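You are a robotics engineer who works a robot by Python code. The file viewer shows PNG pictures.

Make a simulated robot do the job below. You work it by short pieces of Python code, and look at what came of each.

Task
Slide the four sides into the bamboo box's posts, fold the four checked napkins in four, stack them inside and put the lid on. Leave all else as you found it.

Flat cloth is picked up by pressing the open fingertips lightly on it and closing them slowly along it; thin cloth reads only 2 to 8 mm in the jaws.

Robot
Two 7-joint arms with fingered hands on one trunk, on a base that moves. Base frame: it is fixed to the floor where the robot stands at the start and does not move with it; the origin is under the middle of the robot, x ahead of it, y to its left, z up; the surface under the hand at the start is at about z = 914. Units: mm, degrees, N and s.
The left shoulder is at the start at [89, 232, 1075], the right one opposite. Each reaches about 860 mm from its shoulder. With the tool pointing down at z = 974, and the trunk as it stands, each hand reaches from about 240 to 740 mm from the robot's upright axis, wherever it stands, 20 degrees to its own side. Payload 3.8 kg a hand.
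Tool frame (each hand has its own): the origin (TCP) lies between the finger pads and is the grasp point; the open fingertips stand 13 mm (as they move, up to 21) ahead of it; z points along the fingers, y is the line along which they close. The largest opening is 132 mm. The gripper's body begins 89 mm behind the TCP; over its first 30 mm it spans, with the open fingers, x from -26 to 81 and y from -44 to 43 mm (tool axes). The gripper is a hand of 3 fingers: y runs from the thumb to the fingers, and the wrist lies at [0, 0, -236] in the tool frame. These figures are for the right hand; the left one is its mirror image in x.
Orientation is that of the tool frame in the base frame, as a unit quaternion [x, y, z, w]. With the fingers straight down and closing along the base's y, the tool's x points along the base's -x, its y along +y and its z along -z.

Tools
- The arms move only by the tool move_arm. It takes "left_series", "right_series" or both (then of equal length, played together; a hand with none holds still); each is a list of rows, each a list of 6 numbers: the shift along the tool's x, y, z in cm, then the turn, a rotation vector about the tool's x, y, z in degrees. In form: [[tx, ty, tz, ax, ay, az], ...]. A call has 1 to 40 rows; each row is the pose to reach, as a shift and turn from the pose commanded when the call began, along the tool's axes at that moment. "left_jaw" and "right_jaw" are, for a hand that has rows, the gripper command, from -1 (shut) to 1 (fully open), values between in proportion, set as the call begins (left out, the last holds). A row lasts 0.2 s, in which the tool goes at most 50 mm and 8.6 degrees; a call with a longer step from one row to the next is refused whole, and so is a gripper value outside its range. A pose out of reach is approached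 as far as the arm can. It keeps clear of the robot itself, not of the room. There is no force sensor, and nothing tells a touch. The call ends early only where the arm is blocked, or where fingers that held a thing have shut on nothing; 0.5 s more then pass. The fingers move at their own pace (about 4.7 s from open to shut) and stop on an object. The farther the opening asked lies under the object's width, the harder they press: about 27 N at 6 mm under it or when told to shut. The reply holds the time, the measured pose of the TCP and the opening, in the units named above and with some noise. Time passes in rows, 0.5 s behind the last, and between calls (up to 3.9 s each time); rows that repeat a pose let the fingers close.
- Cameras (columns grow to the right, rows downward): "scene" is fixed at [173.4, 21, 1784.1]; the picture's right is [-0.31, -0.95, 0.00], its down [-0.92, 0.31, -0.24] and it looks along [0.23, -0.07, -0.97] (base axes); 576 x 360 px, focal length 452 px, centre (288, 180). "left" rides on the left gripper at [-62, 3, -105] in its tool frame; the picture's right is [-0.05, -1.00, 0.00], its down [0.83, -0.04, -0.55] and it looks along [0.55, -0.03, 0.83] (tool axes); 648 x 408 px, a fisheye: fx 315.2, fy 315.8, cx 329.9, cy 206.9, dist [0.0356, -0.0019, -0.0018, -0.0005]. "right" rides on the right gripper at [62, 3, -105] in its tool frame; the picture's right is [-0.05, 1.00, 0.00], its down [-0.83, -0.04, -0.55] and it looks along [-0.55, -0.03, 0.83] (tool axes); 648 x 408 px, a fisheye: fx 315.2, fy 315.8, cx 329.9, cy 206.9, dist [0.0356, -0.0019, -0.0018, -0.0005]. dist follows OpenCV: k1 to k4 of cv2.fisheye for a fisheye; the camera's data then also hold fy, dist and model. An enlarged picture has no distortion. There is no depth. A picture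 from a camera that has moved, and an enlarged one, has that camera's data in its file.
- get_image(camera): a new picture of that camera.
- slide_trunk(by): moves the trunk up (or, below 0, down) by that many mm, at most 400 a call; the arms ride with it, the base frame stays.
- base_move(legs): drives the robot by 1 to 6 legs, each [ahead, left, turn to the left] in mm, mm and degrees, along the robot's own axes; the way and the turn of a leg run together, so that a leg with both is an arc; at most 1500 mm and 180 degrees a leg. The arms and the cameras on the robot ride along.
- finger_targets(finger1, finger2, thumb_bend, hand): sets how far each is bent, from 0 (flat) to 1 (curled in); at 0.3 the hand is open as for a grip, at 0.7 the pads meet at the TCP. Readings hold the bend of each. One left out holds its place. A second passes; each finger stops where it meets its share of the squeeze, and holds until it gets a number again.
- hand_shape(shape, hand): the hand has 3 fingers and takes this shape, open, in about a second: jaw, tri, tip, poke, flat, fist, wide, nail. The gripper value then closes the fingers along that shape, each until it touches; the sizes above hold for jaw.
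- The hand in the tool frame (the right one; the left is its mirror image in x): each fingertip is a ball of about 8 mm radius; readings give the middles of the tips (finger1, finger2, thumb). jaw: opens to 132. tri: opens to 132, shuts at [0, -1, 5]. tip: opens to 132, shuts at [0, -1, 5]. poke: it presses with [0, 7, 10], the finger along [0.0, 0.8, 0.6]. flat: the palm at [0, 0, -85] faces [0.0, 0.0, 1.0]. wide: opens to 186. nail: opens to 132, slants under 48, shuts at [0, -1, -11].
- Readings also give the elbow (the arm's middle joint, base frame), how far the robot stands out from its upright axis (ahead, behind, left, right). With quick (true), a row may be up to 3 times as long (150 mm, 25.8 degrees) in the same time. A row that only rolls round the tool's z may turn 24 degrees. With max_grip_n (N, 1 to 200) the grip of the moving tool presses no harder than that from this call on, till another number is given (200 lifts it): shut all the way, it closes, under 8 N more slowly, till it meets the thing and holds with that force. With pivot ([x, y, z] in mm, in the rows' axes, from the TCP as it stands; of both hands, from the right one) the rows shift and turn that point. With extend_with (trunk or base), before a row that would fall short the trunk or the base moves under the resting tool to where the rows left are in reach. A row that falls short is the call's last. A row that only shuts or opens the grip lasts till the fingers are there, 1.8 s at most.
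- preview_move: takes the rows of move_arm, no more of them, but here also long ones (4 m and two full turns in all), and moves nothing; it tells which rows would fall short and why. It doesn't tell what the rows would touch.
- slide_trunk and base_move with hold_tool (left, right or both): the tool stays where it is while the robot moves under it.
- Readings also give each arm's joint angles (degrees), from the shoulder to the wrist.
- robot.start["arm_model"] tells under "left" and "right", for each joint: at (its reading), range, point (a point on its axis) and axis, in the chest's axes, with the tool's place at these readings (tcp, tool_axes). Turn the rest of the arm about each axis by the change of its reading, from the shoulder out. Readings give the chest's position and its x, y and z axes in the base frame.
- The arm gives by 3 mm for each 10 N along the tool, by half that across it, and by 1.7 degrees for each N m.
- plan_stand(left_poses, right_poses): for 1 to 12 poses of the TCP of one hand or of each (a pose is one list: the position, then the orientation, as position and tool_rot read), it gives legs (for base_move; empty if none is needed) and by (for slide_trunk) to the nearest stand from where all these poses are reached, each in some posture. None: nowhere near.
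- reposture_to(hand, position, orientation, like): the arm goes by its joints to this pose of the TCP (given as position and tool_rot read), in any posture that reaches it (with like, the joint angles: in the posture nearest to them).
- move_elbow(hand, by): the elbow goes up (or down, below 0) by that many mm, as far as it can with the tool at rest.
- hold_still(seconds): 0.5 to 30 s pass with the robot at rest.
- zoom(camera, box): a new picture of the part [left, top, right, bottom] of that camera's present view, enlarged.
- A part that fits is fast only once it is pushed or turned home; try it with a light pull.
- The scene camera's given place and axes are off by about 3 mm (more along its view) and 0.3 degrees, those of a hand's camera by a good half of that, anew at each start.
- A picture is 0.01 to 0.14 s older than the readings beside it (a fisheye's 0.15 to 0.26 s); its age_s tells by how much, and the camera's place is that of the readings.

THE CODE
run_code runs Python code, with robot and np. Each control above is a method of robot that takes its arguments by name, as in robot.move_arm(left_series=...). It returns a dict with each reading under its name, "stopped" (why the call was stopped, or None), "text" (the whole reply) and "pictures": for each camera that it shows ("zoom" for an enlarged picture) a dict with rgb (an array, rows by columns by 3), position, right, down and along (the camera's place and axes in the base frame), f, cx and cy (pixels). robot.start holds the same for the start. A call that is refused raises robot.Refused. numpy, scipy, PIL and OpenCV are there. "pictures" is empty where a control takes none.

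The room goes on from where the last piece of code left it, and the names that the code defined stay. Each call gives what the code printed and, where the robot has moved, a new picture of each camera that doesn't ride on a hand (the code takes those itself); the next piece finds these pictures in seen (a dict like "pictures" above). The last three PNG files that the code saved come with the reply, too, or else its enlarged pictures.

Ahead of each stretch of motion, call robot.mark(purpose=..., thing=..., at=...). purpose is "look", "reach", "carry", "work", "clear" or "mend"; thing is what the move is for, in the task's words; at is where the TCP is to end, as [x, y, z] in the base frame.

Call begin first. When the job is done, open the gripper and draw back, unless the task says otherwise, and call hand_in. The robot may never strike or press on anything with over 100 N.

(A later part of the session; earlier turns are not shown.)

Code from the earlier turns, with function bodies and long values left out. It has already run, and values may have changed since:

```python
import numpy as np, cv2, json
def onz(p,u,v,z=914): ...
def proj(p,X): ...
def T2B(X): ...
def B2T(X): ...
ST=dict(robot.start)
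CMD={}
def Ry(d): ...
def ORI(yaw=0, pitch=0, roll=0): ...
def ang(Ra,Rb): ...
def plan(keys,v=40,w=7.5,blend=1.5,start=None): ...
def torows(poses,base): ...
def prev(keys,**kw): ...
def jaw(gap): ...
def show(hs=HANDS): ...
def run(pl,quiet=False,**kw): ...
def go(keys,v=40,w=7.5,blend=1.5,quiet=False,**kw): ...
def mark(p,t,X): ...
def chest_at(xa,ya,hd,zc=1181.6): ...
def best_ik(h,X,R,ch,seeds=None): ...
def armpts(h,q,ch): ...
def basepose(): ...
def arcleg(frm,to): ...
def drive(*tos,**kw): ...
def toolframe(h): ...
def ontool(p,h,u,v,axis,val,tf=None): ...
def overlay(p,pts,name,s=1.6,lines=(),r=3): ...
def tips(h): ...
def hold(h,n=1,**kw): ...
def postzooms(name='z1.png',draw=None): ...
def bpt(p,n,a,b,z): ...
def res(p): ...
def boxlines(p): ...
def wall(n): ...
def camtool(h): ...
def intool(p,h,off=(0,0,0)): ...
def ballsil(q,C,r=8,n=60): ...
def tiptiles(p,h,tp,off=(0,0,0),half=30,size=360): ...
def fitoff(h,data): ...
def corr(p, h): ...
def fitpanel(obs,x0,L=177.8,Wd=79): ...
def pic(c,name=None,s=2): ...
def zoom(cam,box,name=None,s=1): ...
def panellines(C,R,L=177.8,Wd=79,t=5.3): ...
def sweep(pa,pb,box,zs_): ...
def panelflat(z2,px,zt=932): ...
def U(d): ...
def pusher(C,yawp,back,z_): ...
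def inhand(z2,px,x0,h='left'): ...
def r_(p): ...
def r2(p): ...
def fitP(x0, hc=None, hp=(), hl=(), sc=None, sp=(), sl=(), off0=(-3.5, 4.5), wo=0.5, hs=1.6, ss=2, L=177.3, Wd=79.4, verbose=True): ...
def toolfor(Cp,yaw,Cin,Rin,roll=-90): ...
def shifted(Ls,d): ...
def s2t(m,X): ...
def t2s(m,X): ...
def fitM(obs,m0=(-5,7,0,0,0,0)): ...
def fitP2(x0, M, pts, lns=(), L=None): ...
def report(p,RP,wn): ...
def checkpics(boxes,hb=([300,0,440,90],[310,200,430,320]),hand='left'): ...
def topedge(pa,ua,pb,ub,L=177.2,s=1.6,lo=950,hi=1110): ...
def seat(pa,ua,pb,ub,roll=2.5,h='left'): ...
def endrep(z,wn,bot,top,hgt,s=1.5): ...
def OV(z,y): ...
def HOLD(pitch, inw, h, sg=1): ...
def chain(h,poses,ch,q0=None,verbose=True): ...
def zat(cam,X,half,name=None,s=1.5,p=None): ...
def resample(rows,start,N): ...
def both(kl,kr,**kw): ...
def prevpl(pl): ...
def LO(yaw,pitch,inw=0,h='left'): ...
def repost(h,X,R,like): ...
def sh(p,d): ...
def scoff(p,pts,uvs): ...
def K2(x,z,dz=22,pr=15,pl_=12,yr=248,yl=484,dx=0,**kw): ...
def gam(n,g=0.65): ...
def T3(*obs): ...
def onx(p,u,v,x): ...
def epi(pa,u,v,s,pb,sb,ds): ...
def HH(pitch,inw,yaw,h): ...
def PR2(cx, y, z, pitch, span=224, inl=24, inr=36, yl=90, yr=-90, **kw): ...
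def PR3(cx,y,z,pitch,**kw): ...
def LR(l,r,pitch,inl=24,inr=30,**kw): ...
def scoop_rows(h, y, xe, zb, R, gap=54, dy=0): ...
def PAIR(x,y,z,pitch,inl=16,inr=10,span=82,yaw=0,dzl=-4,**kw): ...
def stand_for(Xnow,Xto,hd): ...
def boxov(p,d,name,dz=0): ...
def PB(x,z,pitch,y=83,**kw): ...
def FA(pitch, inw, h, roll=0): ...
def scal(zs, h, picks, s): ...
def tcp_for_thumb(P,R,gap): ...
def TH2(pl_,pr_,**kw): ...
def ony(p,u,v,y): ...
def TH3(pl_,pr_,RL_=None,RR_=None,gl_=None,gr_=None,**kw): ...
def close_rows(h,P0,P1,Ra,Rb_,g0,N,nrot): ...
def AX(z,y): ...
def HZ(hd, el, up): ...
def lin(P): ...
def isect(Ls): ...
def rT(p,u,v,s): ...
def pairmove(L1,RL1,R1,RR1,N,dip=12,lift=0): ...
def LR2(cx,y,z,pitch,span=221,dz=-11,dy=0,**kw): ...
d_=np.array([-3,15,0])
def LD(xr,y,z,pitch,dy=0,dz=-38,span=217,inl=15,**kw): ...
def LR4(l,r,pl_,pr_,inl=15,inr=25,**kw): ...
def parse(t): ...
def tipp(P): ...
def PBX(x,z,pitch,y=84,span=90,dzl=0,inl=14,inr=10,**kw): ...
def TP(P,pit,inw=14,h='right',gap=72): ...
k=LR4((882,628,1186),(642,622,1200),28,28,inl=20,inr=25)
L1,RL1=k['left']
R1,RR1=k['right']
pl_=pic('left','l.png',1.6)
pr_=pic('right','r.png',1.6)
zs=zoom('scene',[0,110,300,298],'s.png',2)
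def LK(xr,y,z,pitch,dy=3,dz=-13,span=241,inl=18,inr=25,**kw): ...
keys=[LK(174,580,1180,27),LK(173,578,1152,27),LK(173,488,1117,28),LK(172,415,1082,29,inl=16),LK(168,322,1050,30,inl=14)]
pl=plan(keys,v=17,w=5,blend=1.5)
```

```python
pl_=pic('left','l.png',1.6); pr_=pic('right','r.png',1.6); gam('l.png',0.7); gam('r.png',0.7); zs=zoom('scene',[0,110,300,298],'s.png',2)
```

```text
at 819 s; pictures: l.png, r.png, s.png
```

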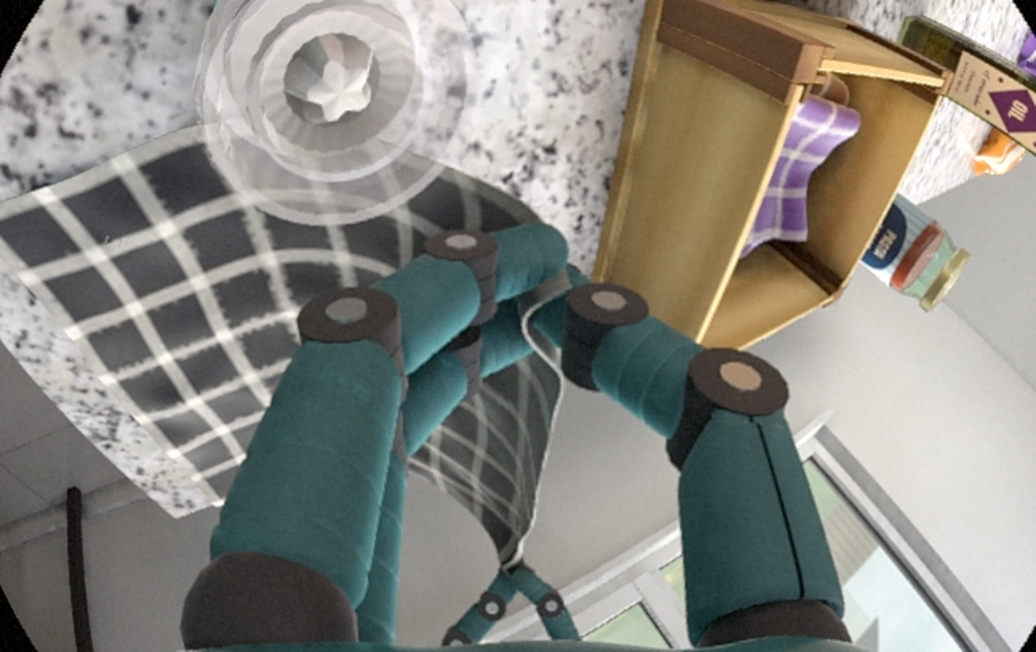

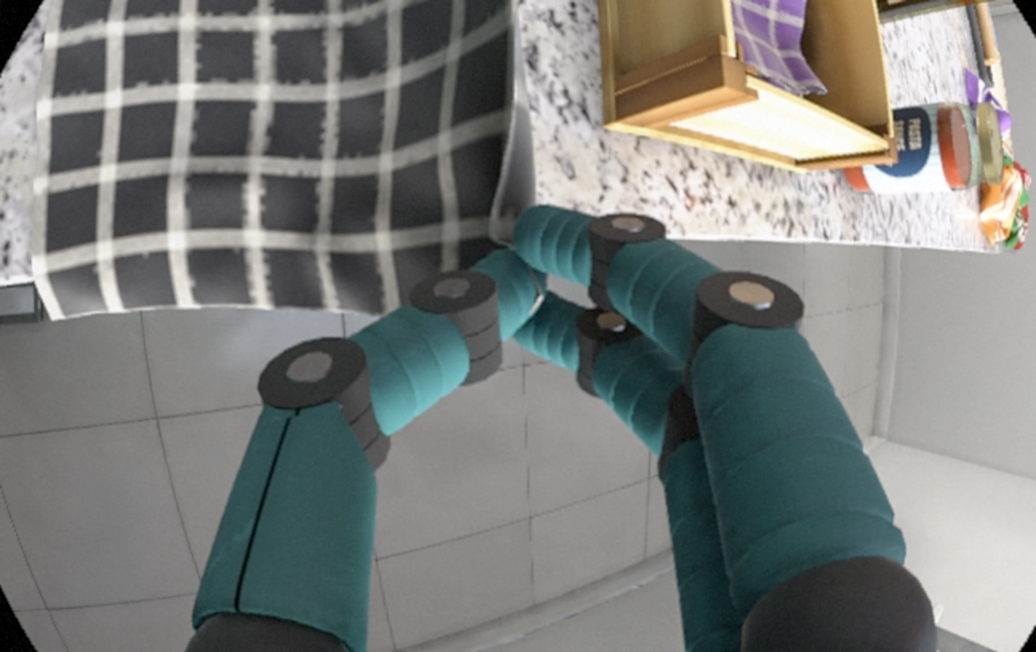

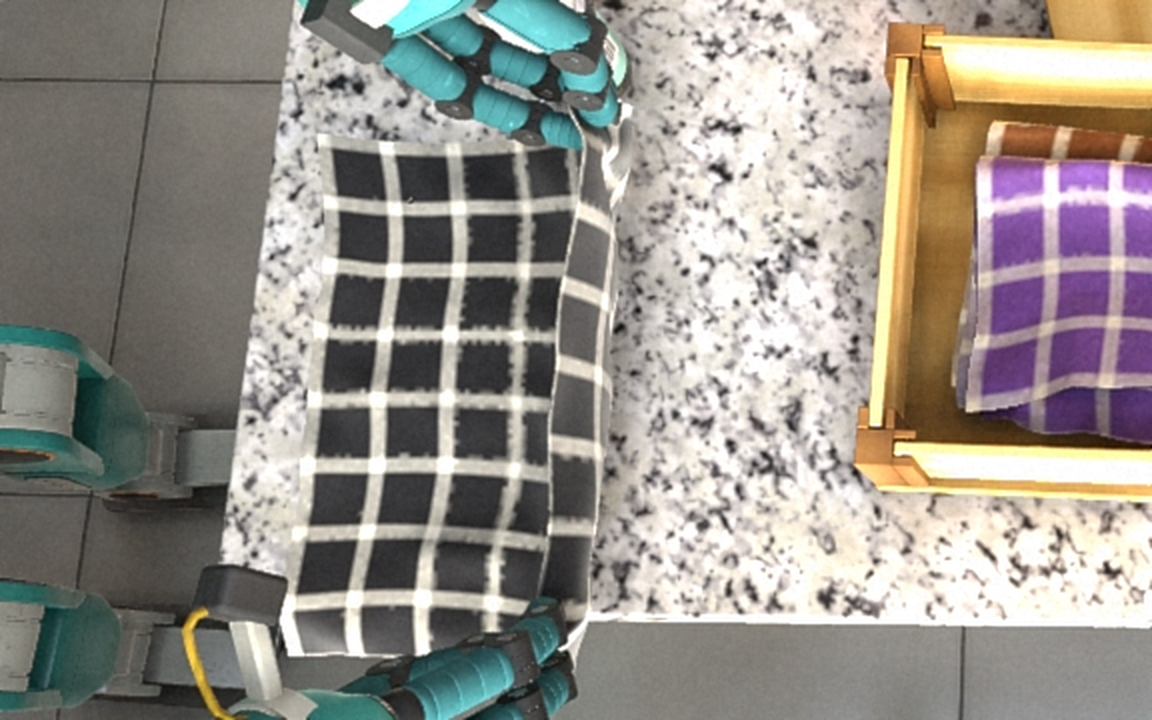

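```python
for (u,v) in [(50,0),(35,180),(33,265),(52,320),(250,308)]: print('R',B2T(onz(pr_,u/1.6,v/1.6,917)).round(1))
for (u,v) in [(320,137),(318,330),(285,605),(290,655),(520,145)]: print('S',(B2T(onz(zs,u/2,v/2,915))+d_).round(1))
keys=[LR4((409,368,1029),(168,366,1042),30,30,inl=13,inr=25),LR4((409,418,1008),(168,421,1019),30,30,inl=13,inr=24),LR4((409,455,974),(168,460,980),30,33,inl=14,inr=22)]
pl=plan(keys,v=14,w=5,blend=0.8)
if prevpl(pl):
    mark('work','black napkin',keys[-1]['right'][0]); run(pl)
```

```text
R [317.9 492.1 917. ]
R [229.8 490.  917. ]
R [192.7 492.4 917. ]
R [167.8 485.3 917. ]
R [162.3 390.4 917. ]
S [434.3 505.7 915. ]
S [330.7 494.6 915. ]
S [192.3 494.6 915. ]
S [168.3 489.2 915. ]
S [430.9 400.  915. ]
13 rows: every row is in reach
left T [409.7 454.9 974.7] err [ 0.7 -0.1  0.7] aerr 0.3 gap 0.0 q [  63   49  -43  103   58  -78 -126] elb [ 697.  745. 1096.]
right T [168.  459.9 981. ] err [ 0.  -0.1  1. ] aerr 0.4 gap 0.0 q [ 106   62 -106  106   74  -30   73] elb [-138.  744. 1288.]
at 822 s; pictures: scene
```

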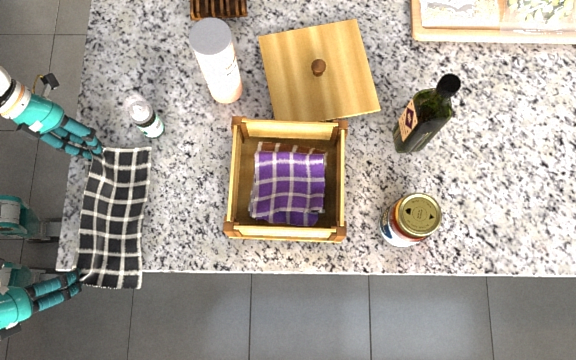

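```python
pl_=pic('left','l.png',1.6); pr_=pic('right','r.png',1.6); gam('l.png',0.7); gam('r.png',0.7); zs=zoom('scene',[0,110,300,298],'s.png',2)
```

```text
at 822 s; pictures: l.png, r.png, s.png
```

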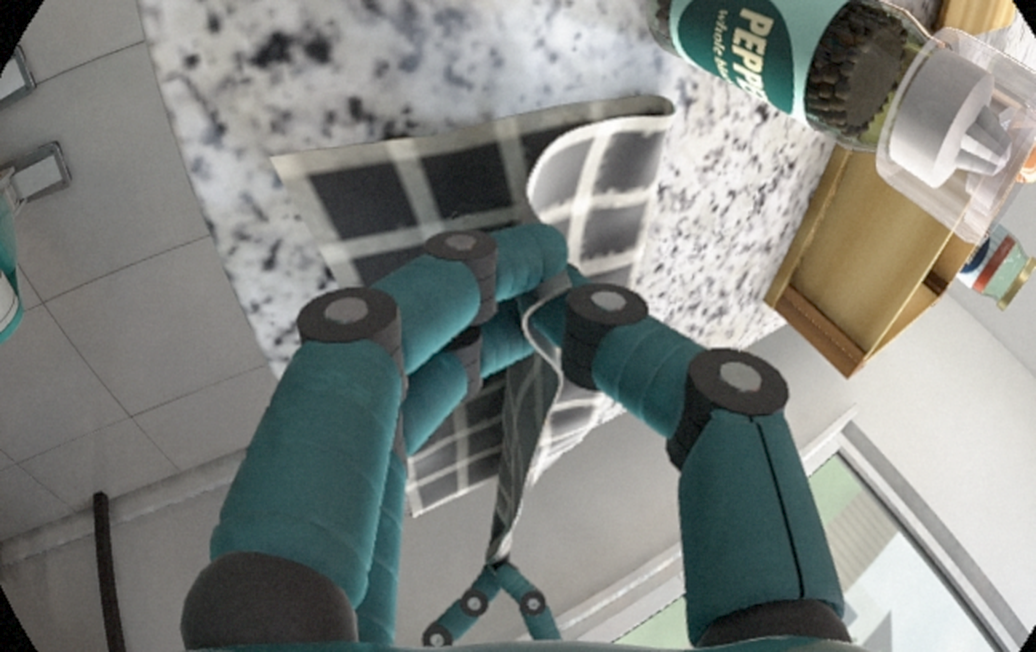

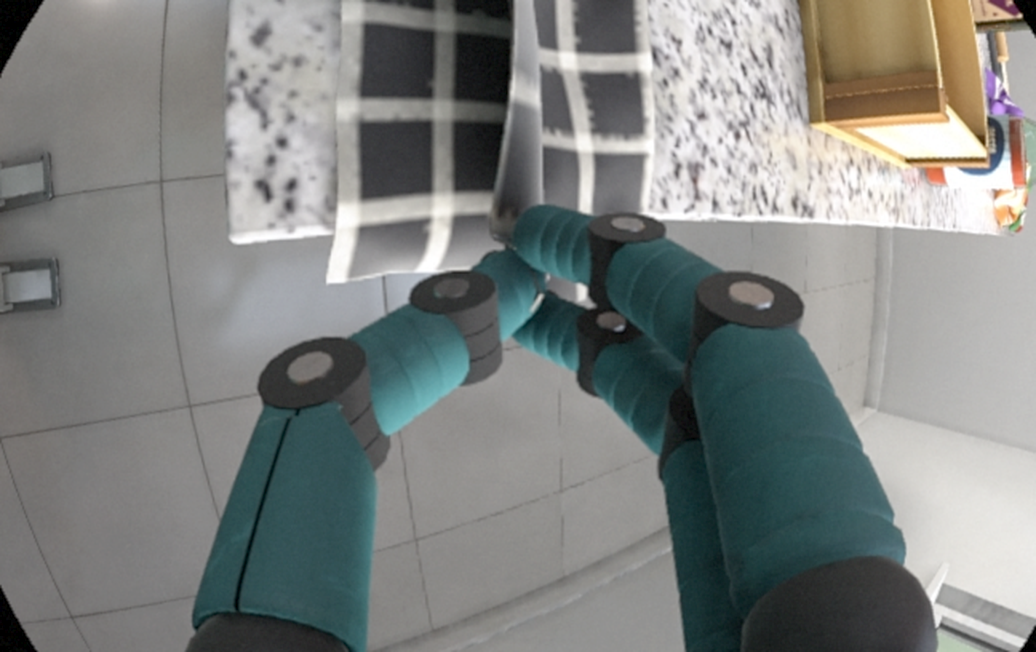

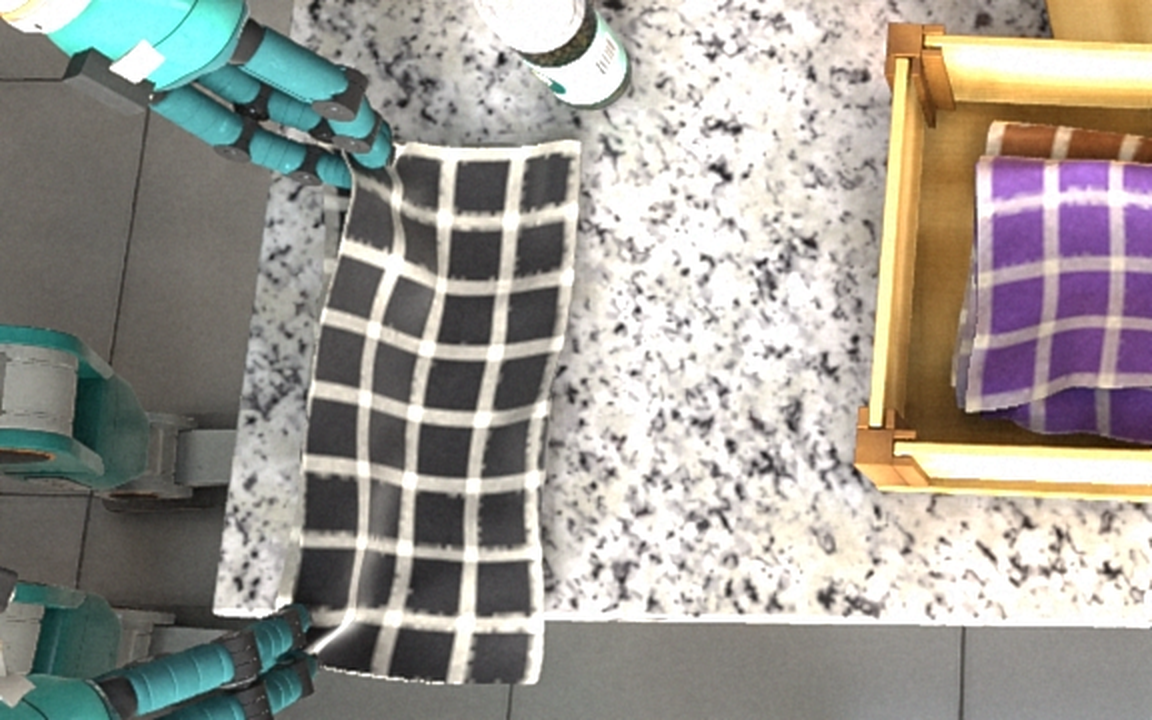

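```python
keys=[LR4((414,476,956),(172,477,960),30,36,inl=14,inr=20),LR4((417,488,942),(174,487,943),30,38,inl=14,inr=18)]
mark('work','black napkin',keys[-1]['right'][0]); go(keys,v=12,w=5,blend=0.8,quiet=True)
XL,RL_=CMD['left']; XR,RR_=CMD['right']
mark('clear','black napkin',XL+np.array([0,50,25]))
dl=[(0,0,0),(0,1,0),(1,2,1),(2,7,2),(2,19,3),(0,34,10),(-4,48,32)]
dr=[(0,0,-3),(0,0,-5),(0,1,-5),(-1,5,-4),(-2,15,-2),(-3,28,8),(-3,38,32)]
run(dict(left=[(XL+np.array(d),RL_) for d in dl],right=[(XR+np.array(d),RR_) for d in dr]),left_jaw=jaw(34),right_jaw=jaw(34))
```

```text
left T [413.6 536.4 973.5] err [ 0.6  0.4 -0.5] aerr 0.3 gap 35.0 q [  58   55  -41  122   56  -83 -115] elb [ 730.  773. 1091.]
right T [171.2 524.2 974.8] err [ 0.2 -0.8 -0.2] aerr 0.1 gap 35.4 q [ 101   66 -100  125   47  -45   97] elb [-159.  756. 1273.]
at 826 s; pictures: scene
```

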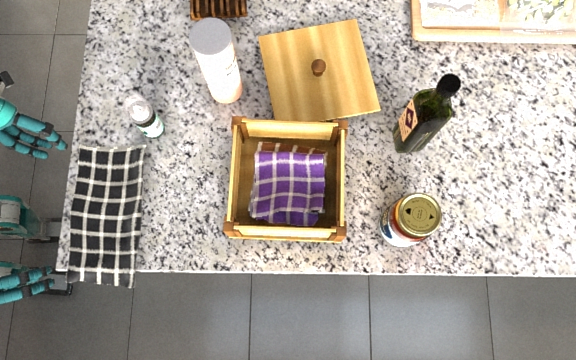

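```python
pl_=pic('left','l.png',1.6); pr_=pic('right','r.png',1.6); gam('l.png',0.7); gam('r.png',0.7); zs=zoom('scene',[0,110,300,298],'s.png',2)
```

```text
at 826 s; pictures: l.png, r.png, s.png
```

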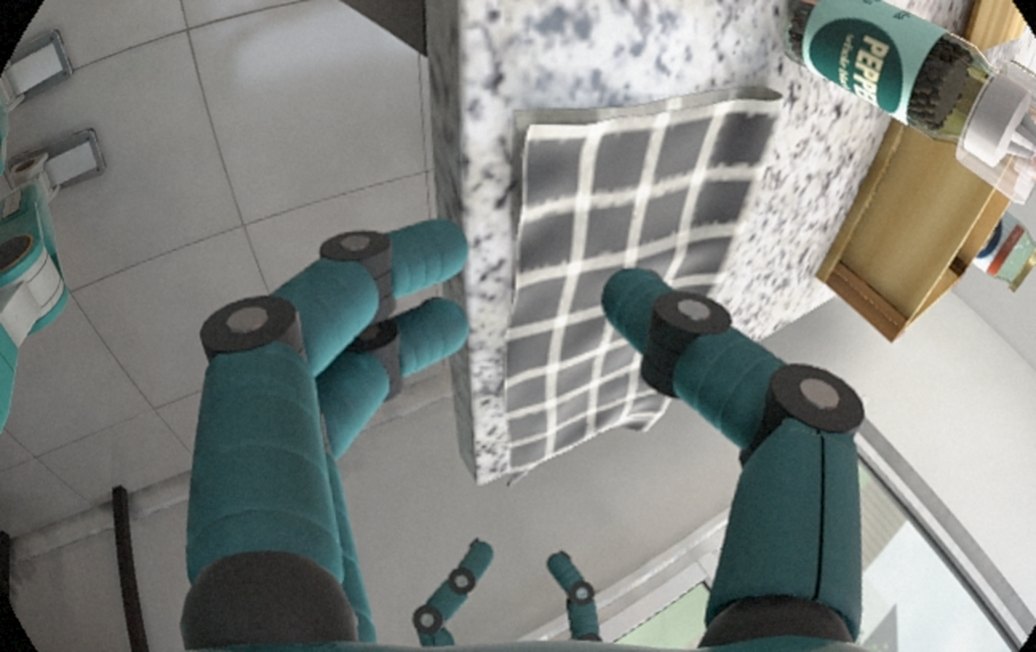

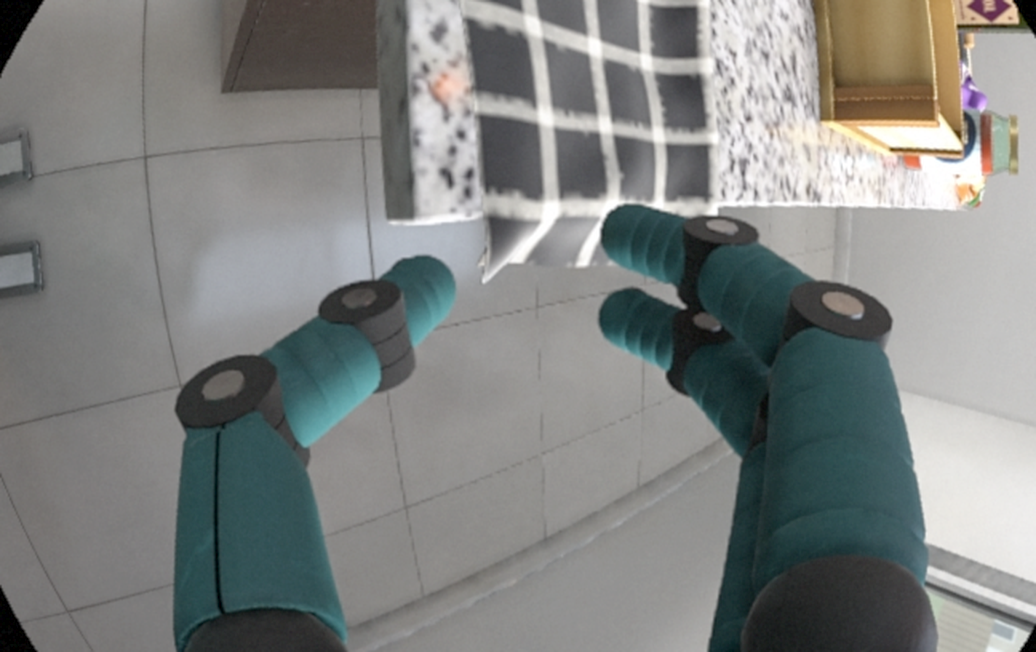

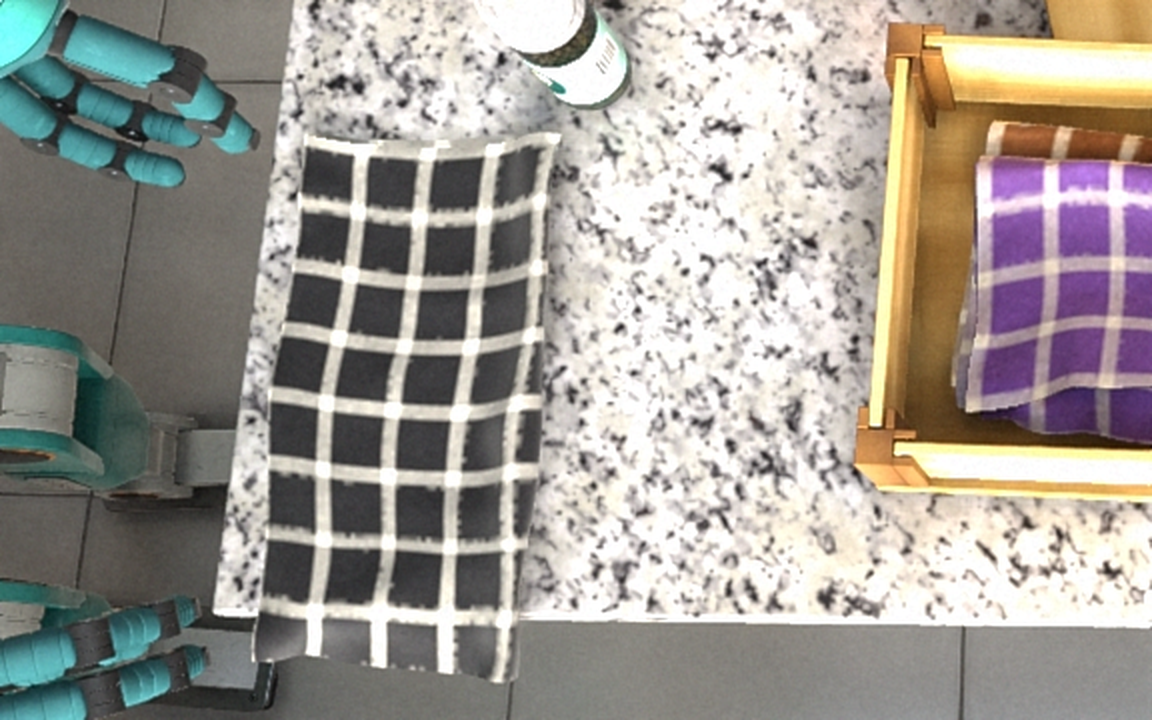

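```python
mark('reach','black napkin',[150,385,905])
XR,RR_=CMD['right']
pl=both([dict(left=([395,530,1005],FA(42,12,'left'))),dict(left=([360,515,1010],FA(60,12,'left')))],[dict(right=(XR+np.array([0,-5,42]),RR_))],v=25,w=7)
run(pl,left_jaw=jaw(54),right_jaw=jaw(54),quiet=True)
repost('right',[195,507,1012],FA(68,10,'right'),[80,50,-98,122,-10,-78,-66])
drive((-230,765,-40),(-462,445,0))
```

```text
None
right T [ 194.7  506.8 1011.9] err [0. 0. 0.] aerr 0.0 gap 54.0 q [ 86  55 -92 131   6 -79 -71] elb [-129.  724. 1197.]
stopped None base [-471.1  442.     1.4] chest [-316.7, 574.8, 1183.0] out [550.0, 280.0, 490.0, 480.0]
left T [  37.4  533.7 1009.8] err [0. 0. 0.] aerr 0.0 gap 54.0 q [  56   47  -52  131   15  -83 -105] elb [-217.  863. 1057.]
right T [  50.1  368.3 1011.2] err [0. 0. 0.] aerr 0.0 gap 54.0 q [ 86  55 -92 131   6 -79 -71] elb [-160.   39. 1197.]
at 840 s; pictures: scene
```

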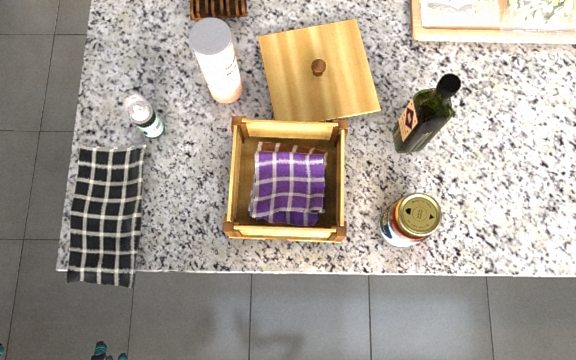

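```python
zs=zoom('scene',[0,235,200,360],'s.png',2); pr_=pic('right','r.png',1.4); pl_=pic('left','l.png',1.4)
print([ (proj(zs,T2B(t))*2).round() for t in tips('left')],[ (proj(zs,T2B(t))*2).round() for t in tips('right')])
```

```text
[array([ 37., 772.]), array([114., 787.]), array([-46., 681.])] [array([687., 713.]), array([602., 729.]), array([562., 656.])]
at 840 s; pictures: s.png, r.png, l.png
```

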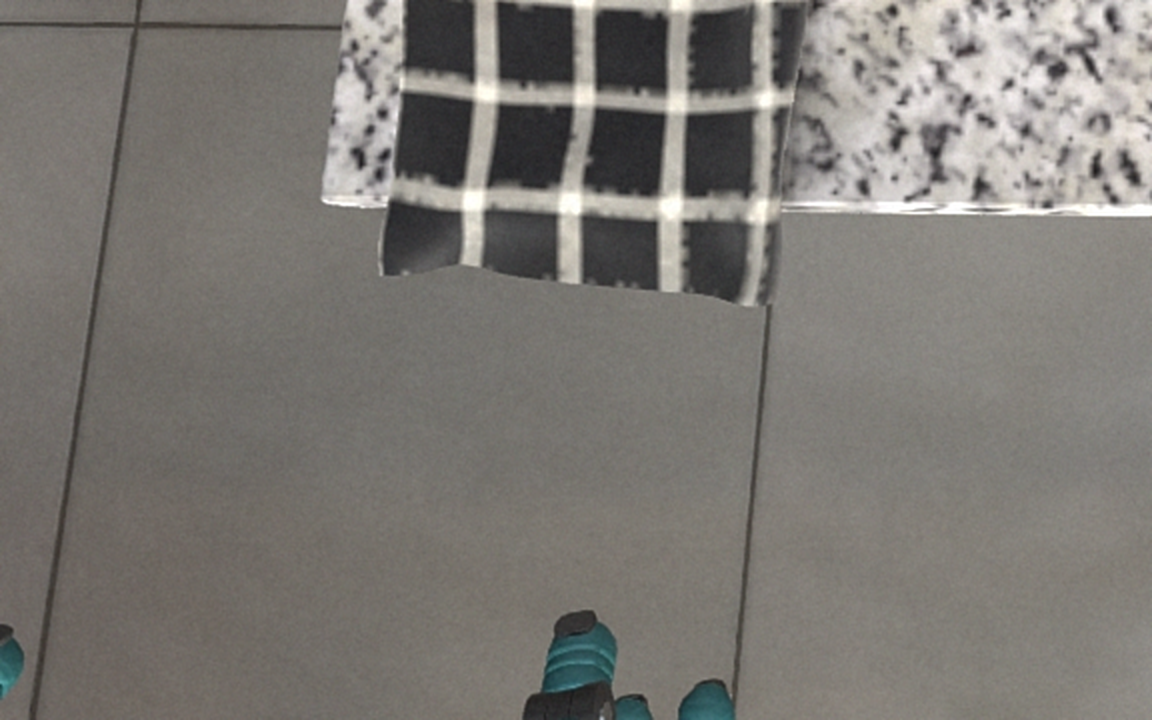

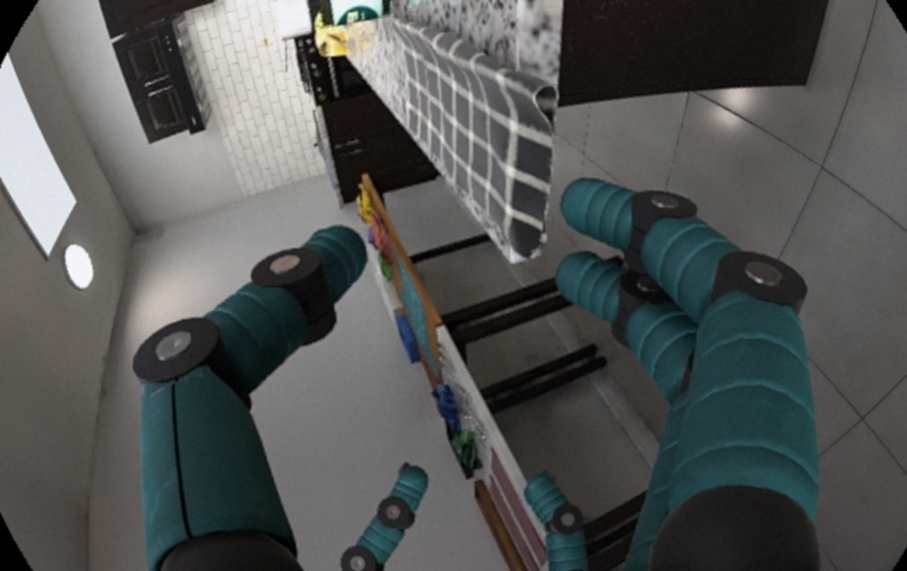

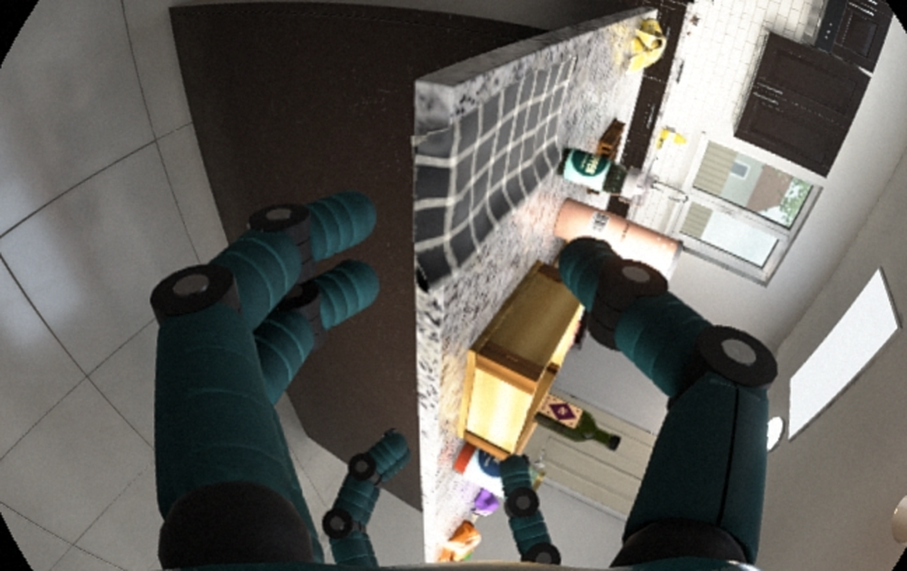

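```python
dR=scal(zs,'right',[(707,711),None,(581,653)],2); print(dR)
kl=[dict(left=([80,515,950],HOLD(74,12,'left'))),dict(left=([122,505,906],HOLD(85,10,'left')))]
kr=[dict(right=([88,380,950],HOLD(78,9,'right'))),dict(right=([128,386,908],HOLD(85,7,'right')))]
pl=both(kl,kr,v=22,w=6)
if prevpl(pl):
    mark('reach','black napkin',[128,386,908]); run(pl)
```

```text
[-0.8  5.4  0. ]
8 rows: every row is in reach
left T [121.8 504.6 906.1] err [-0.2 -0.4  0.1] aerr 0.3 gap 54.0 q [ 44  32 -62  98 -39 -56 -88] elb [-251.  806.  967.]
right T [127.5 385.8 908.6] err [-0.5 -0.2  0.6] aerr 0.3 gap 54.0 q [ 73  36 -99  98 -25 -78 -60] elb [-149.  107. 1088.]
at 843 s; pictures: scene
```

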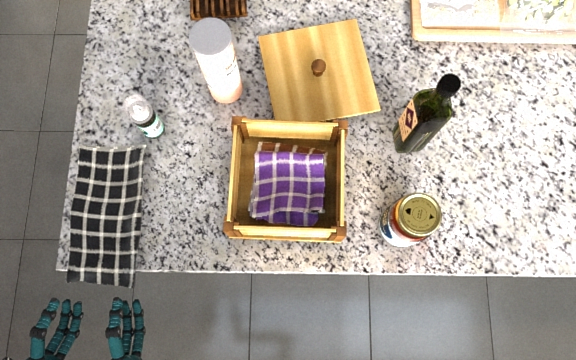

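```python
pl_=pic('left'); pr_=pic('right'); zl=zoom('left',[260,70,420,230],'l.png',1.4); gam('l.png',0.6); zr=zoom('right',[260,50,420,210],'r.png',1.4); gam('r.png',0.65); zs=zoom('scene',[30,240,180,334],'s.png',2)
print([ (proj(zs,T2B(t))*2).round() for t in tips('left')],[ (proj(zs,T2B(t))*2).round() for t in tips('right')])
```

```text
[array([245., 500.]), array([338., 516.]), array([151., 497.])] [array([797., 483.]), array([702., 495.]), array([653., 476.])]
at 843 s; pictures: l.png, r.png, s.png
```

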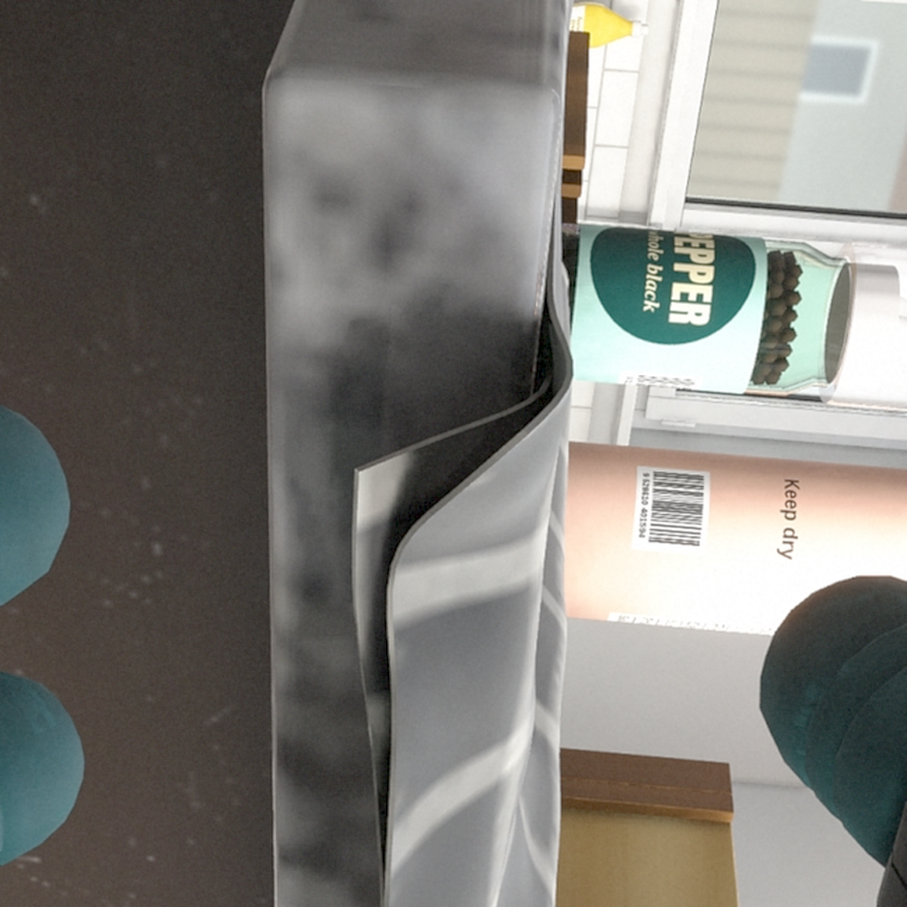

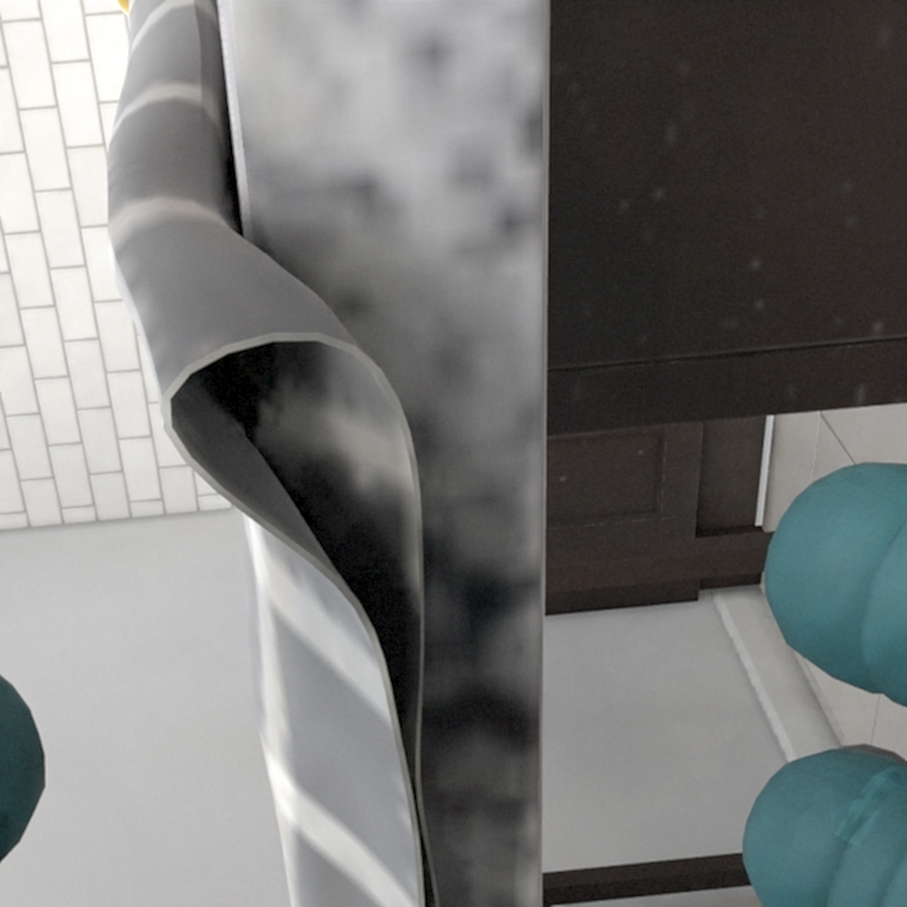

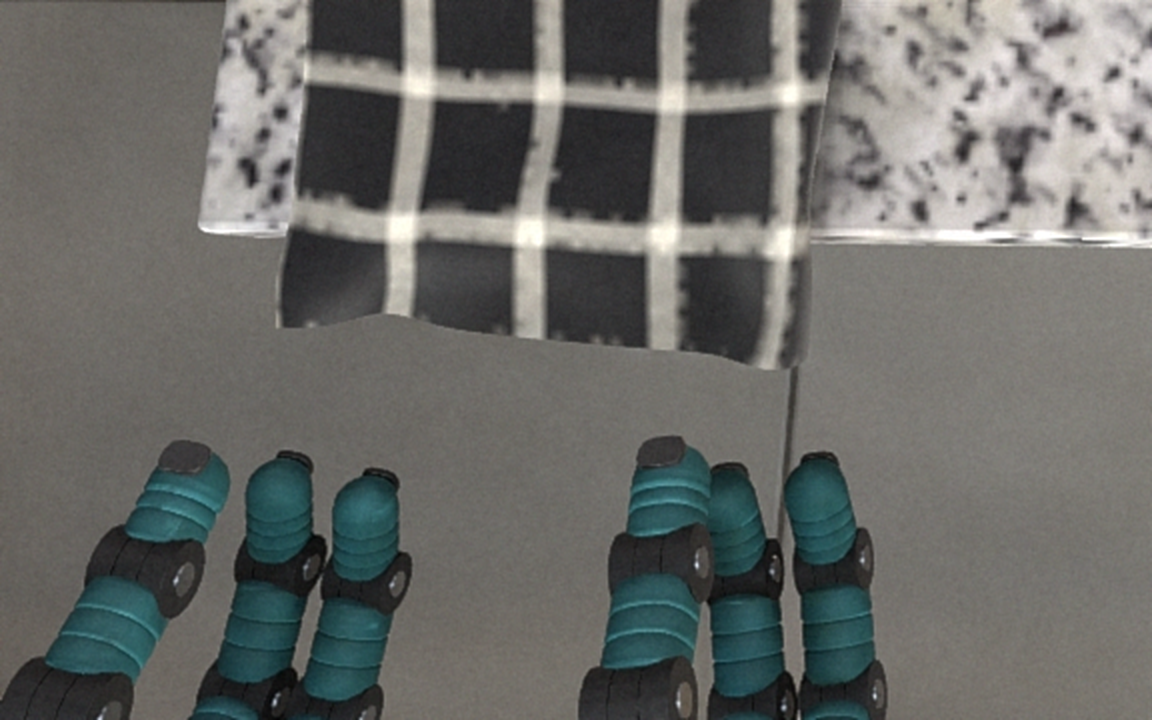

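```python
dR=scal(zs,'right',[(817,486),(729,497),(671,477)],2); dL=scal(zs,'left',[(279,489),(365,505),(190,481)],2); dRL=dR-dL+np.array([0,0,3.3]); print(dL,dR)
zsR=sh(zs,dR+np.array([0,0,3])); zsL=sh(zs,dL)
print('crease',T3((zr,300,338,1.4),(zsR,806,358,2)),T3((zr,168,410,1.4),(zsR,765,368,2)))
print('free top'); epi(zsL,280,328,2,zl,1.4,[955,960,965,970,975,980])
for x in (160,165,170,175): print(onx(zl,355/1.4,470/1.4,x).round(1), onx(zr,418/1.4,500/1.4,x).round(1))
print('slab R',onx(zr,548/1.4,200/1.4,190+dR[0]).round(1),onx(zr,235/1.4,150/1.4,191+dR[0]).round(1),' L',onx(zl,268/1.4,400/1.4,190+dL[0]).round(1),onx(zl,548/1.4,200/1.4,191+dL[0]).round(1),onx(zl,400/1.4,82/1.4,190+dL[0]).round(1))
```

```text
[-3.1  7.8  0. ] [0.5 5.4 0. ]
crease (array([162.7, 368.5, 912.8]), array([0.7, 0.7])) (array([160.6, 373.6, 924.6]), array([1.5, 1.5]))
free top
    [165. 496. 923.] [619. 491.]
    [165. 498. 918.] [576. 468.]
    [165. 500. 914.] [532. 444.]
    [165. 502. 909.] [488. 420.]
    [165. 504. 905.] [443. 396.]
    [165. 506. 900.] [397. 371.]
[160.  498.2 896.8] [160.  382.  903.7]
[165.  495.  896.3] [165.  384.6 903.3]
[170.  491.7 895.9] [170.  387.2 902.9]
[175.  488.4 895.4] [175.  389.8 902.5]
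slab R [190.5 367.7 887.3] [191.5 361.  916.7]  L [186.9 488.7 884.3] [187.9 514.1 912.8] [186.9 525.  897.3]
at 843 s; pictures: none, as the robot has not moved
```

```python
R=HOLD(85,7,'right'); off=R@np.array([0,54/2+8.3,5.0])
rows=[(np.array(p,float)-off,R) for p in [(148,383,878),(166,382,881),(178.5,382,883)]]
mark('reach','black napkin',rows[-1][0]); run(dict(right=rows),quiet=True)
X=rows[-1][0]; rows=[(X+np.array([0,0,min(3,1.0*i)]),R) for i in range(1,10)]
run(dict(right=rows),right_jaw=-1,max_grip_n=15); print(ST['right_fingertips'])
XR=CMD['right'][0]+np.array([-11,-4,0.])
RL_=HOLD(85,9,'left'); offL=RL_@np.array([0,54/2+8.3,5.0])
kl=[dict(left=(np.array([140,485,870.])-offL,RL_),n=3)]
kr=[dict(right=(XR,HOLD(85,11,'right')),n=3)]
mark('reach','black napkin',kl[0]['left'][0]); run(both(kl,kr,blend=0.8)); print(ST['right_fingertips'])
```

```text
right T [176.2 380.9 922.1] err [-0.5 -0.4  0.5] aerr 0.3 gap 0.0 q [ 75  36 -97  90 -23 -70 -59] elb [-144.  112. 1099.]
[[11.9, 10.4, 5.6], [-12.1, 8.0, 5.6], [-0.5, -7.2, 4.2]]
left T [138.1 485.  905.8] err [-0.1 -0.8  0.2] aerr 0.2 gap 54.0 q [ 47  28 -62  92 -39 -56 -88] elb [-239.  781.  966.]
right T [164.7 376.1 921.5] err [-0.9 -1.3 -0.1] aerr 0.2 gap 0.0 q [ 75  39 -98  94 -26 -67 -57] elb [-148.   94. 1104.]
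[[11.8, 4.6, 5.7], [-12.0, 4.1, 6.1], [-0.1, -6.6, 4.8]]
at 848 s; pictures: scene
```

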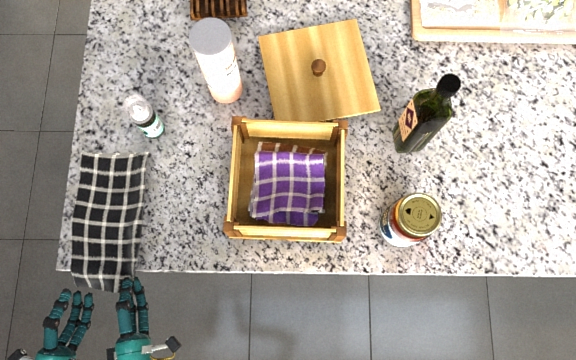

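```python
zl=zoom('left',[250,70,430,250],'l.png',1.4); gam('l.png',0.6); zr=zoom('right',[230,100,460,330],'r.png',1.4); gam('r.png',0.65); zs=zoom('scene',[30,240,180,334],'s.png',2)
```

```text
at 851 s; pictures: l.png, r.png, s.png
```

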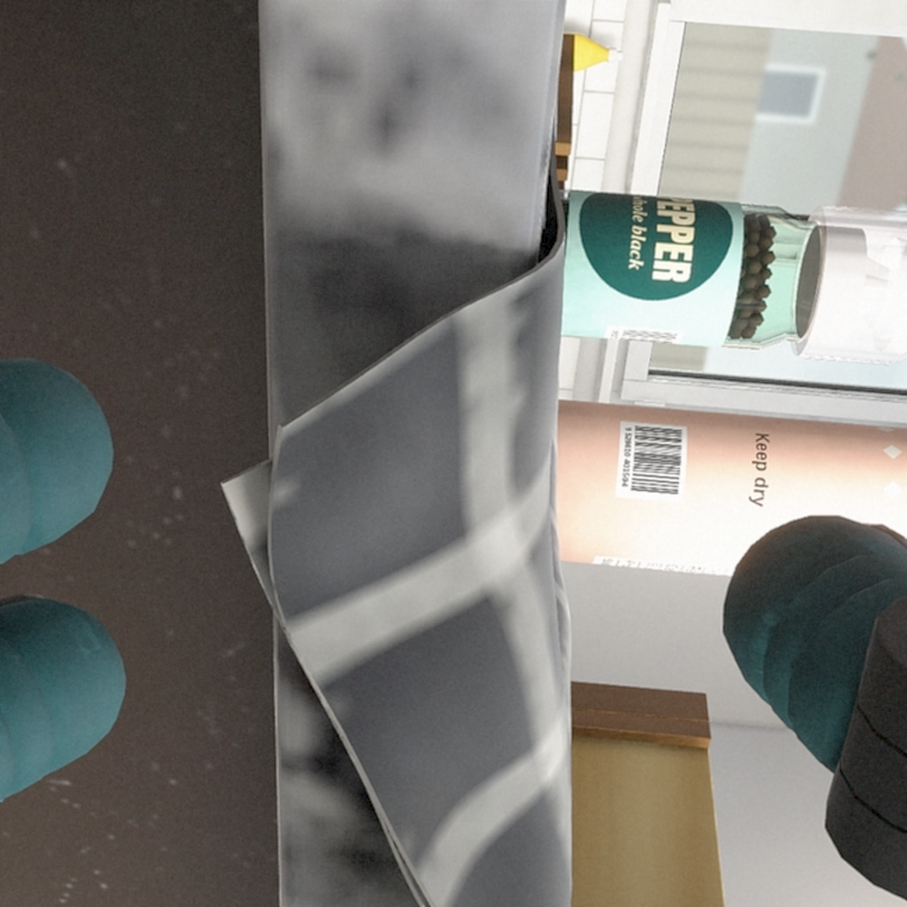

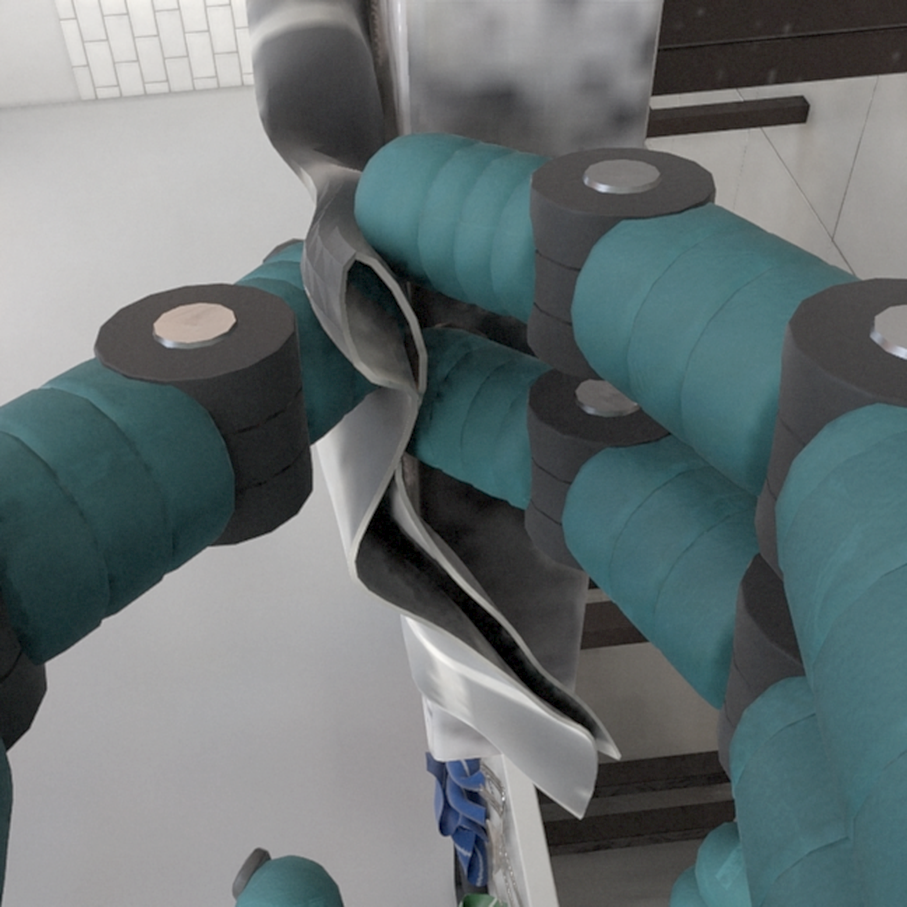

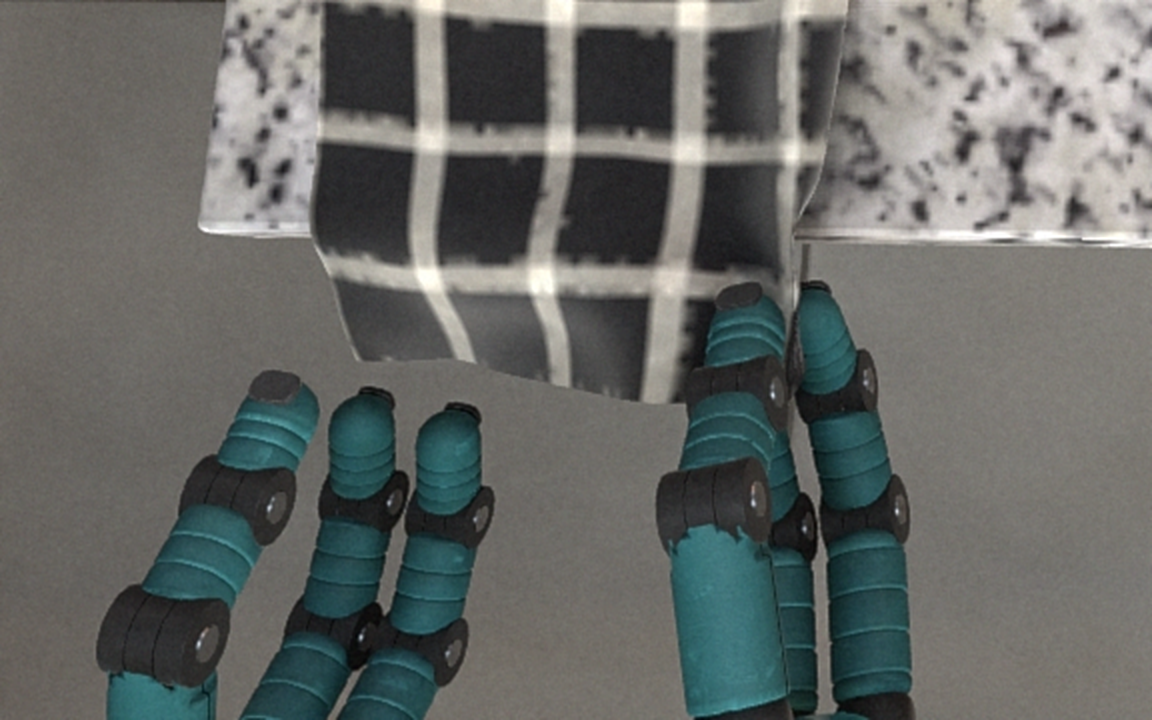

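```python
zsL=sh(zs,dL); zrL=sh(zr,-dRL)
print('top',T3((zl,282,428,1.4),(zsL,358,361,2)),T3((zl,282,428,1.4),(zrL,583,817,1.4)))
print('lower',T3((zl,221,485,1.4),(zrL,620,757,1.4)))
print('edge at slab',B2T(onz(zsL,312/2,235/2,915)), 'stripe',T3((zl,465,308,1.4),(zsL,326,266,2)))
```

```text
top (array([157.3, 490.3, 890.6]), array([0.1, 0.1])) (array([157.8, 490.1, 890.6]), array([0.1, 0.1]))
lower (array([162.6, 479.6, 883.8]), array([0.3, 0.3]))
edge at slab [187.2 494.1 915. ] stripe (array([179.8, 493.1, 906.6]), array([0.5, 0.5]))
at 851 s; pictures: none, as the robot has not moved
```

```python
R=HOLD(85,10,'left'); off=R@np.array([0,54/2+8.3,5.0])
rows=[(np.array(p,float)-off,R) for p in [(153,480,870),(167,476,871),(174.5,475,873)]]
mark('reach','black napkin',rows[-1][0]); run(dict(left=rows),quiet=True)
X=rows[-1][0]; rows=[(X+np.array([-min(6,0.9*max(0,i-1)),0.2*i,min(9,1.8*i)]),R) for i in range(1,10)]
run(dict(left=rows),left_jaw=-1,max_grip_n=15); print(ST['left_fingertips'])
```

```text
left T [166.8 476.8 917.5] err [ 0.1 -0.9 -0.1] aerr 0.3 gap 0.0 q [ 50  26 -61  87 -37 -52 -88] elb [-222.  768.  977.]
[[-11.6, 11.2, 4.8], [11.8, 6.8, 5.0], [0.5, -8.4, 4.6]]
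at 854 s; pictures: scene
```

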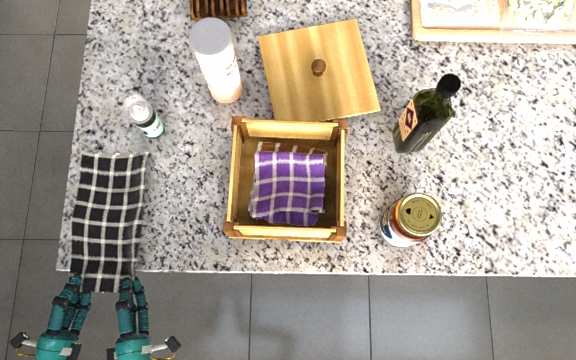

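```python
zl=zoom('left',[230,80,430,280],'l.png',1.4); gam('l.png',0.6); zs=zoom('scene',[30,240,180,334],'s.png',2)
```

```text
at 856 s; pictures: l.png, s.png
```

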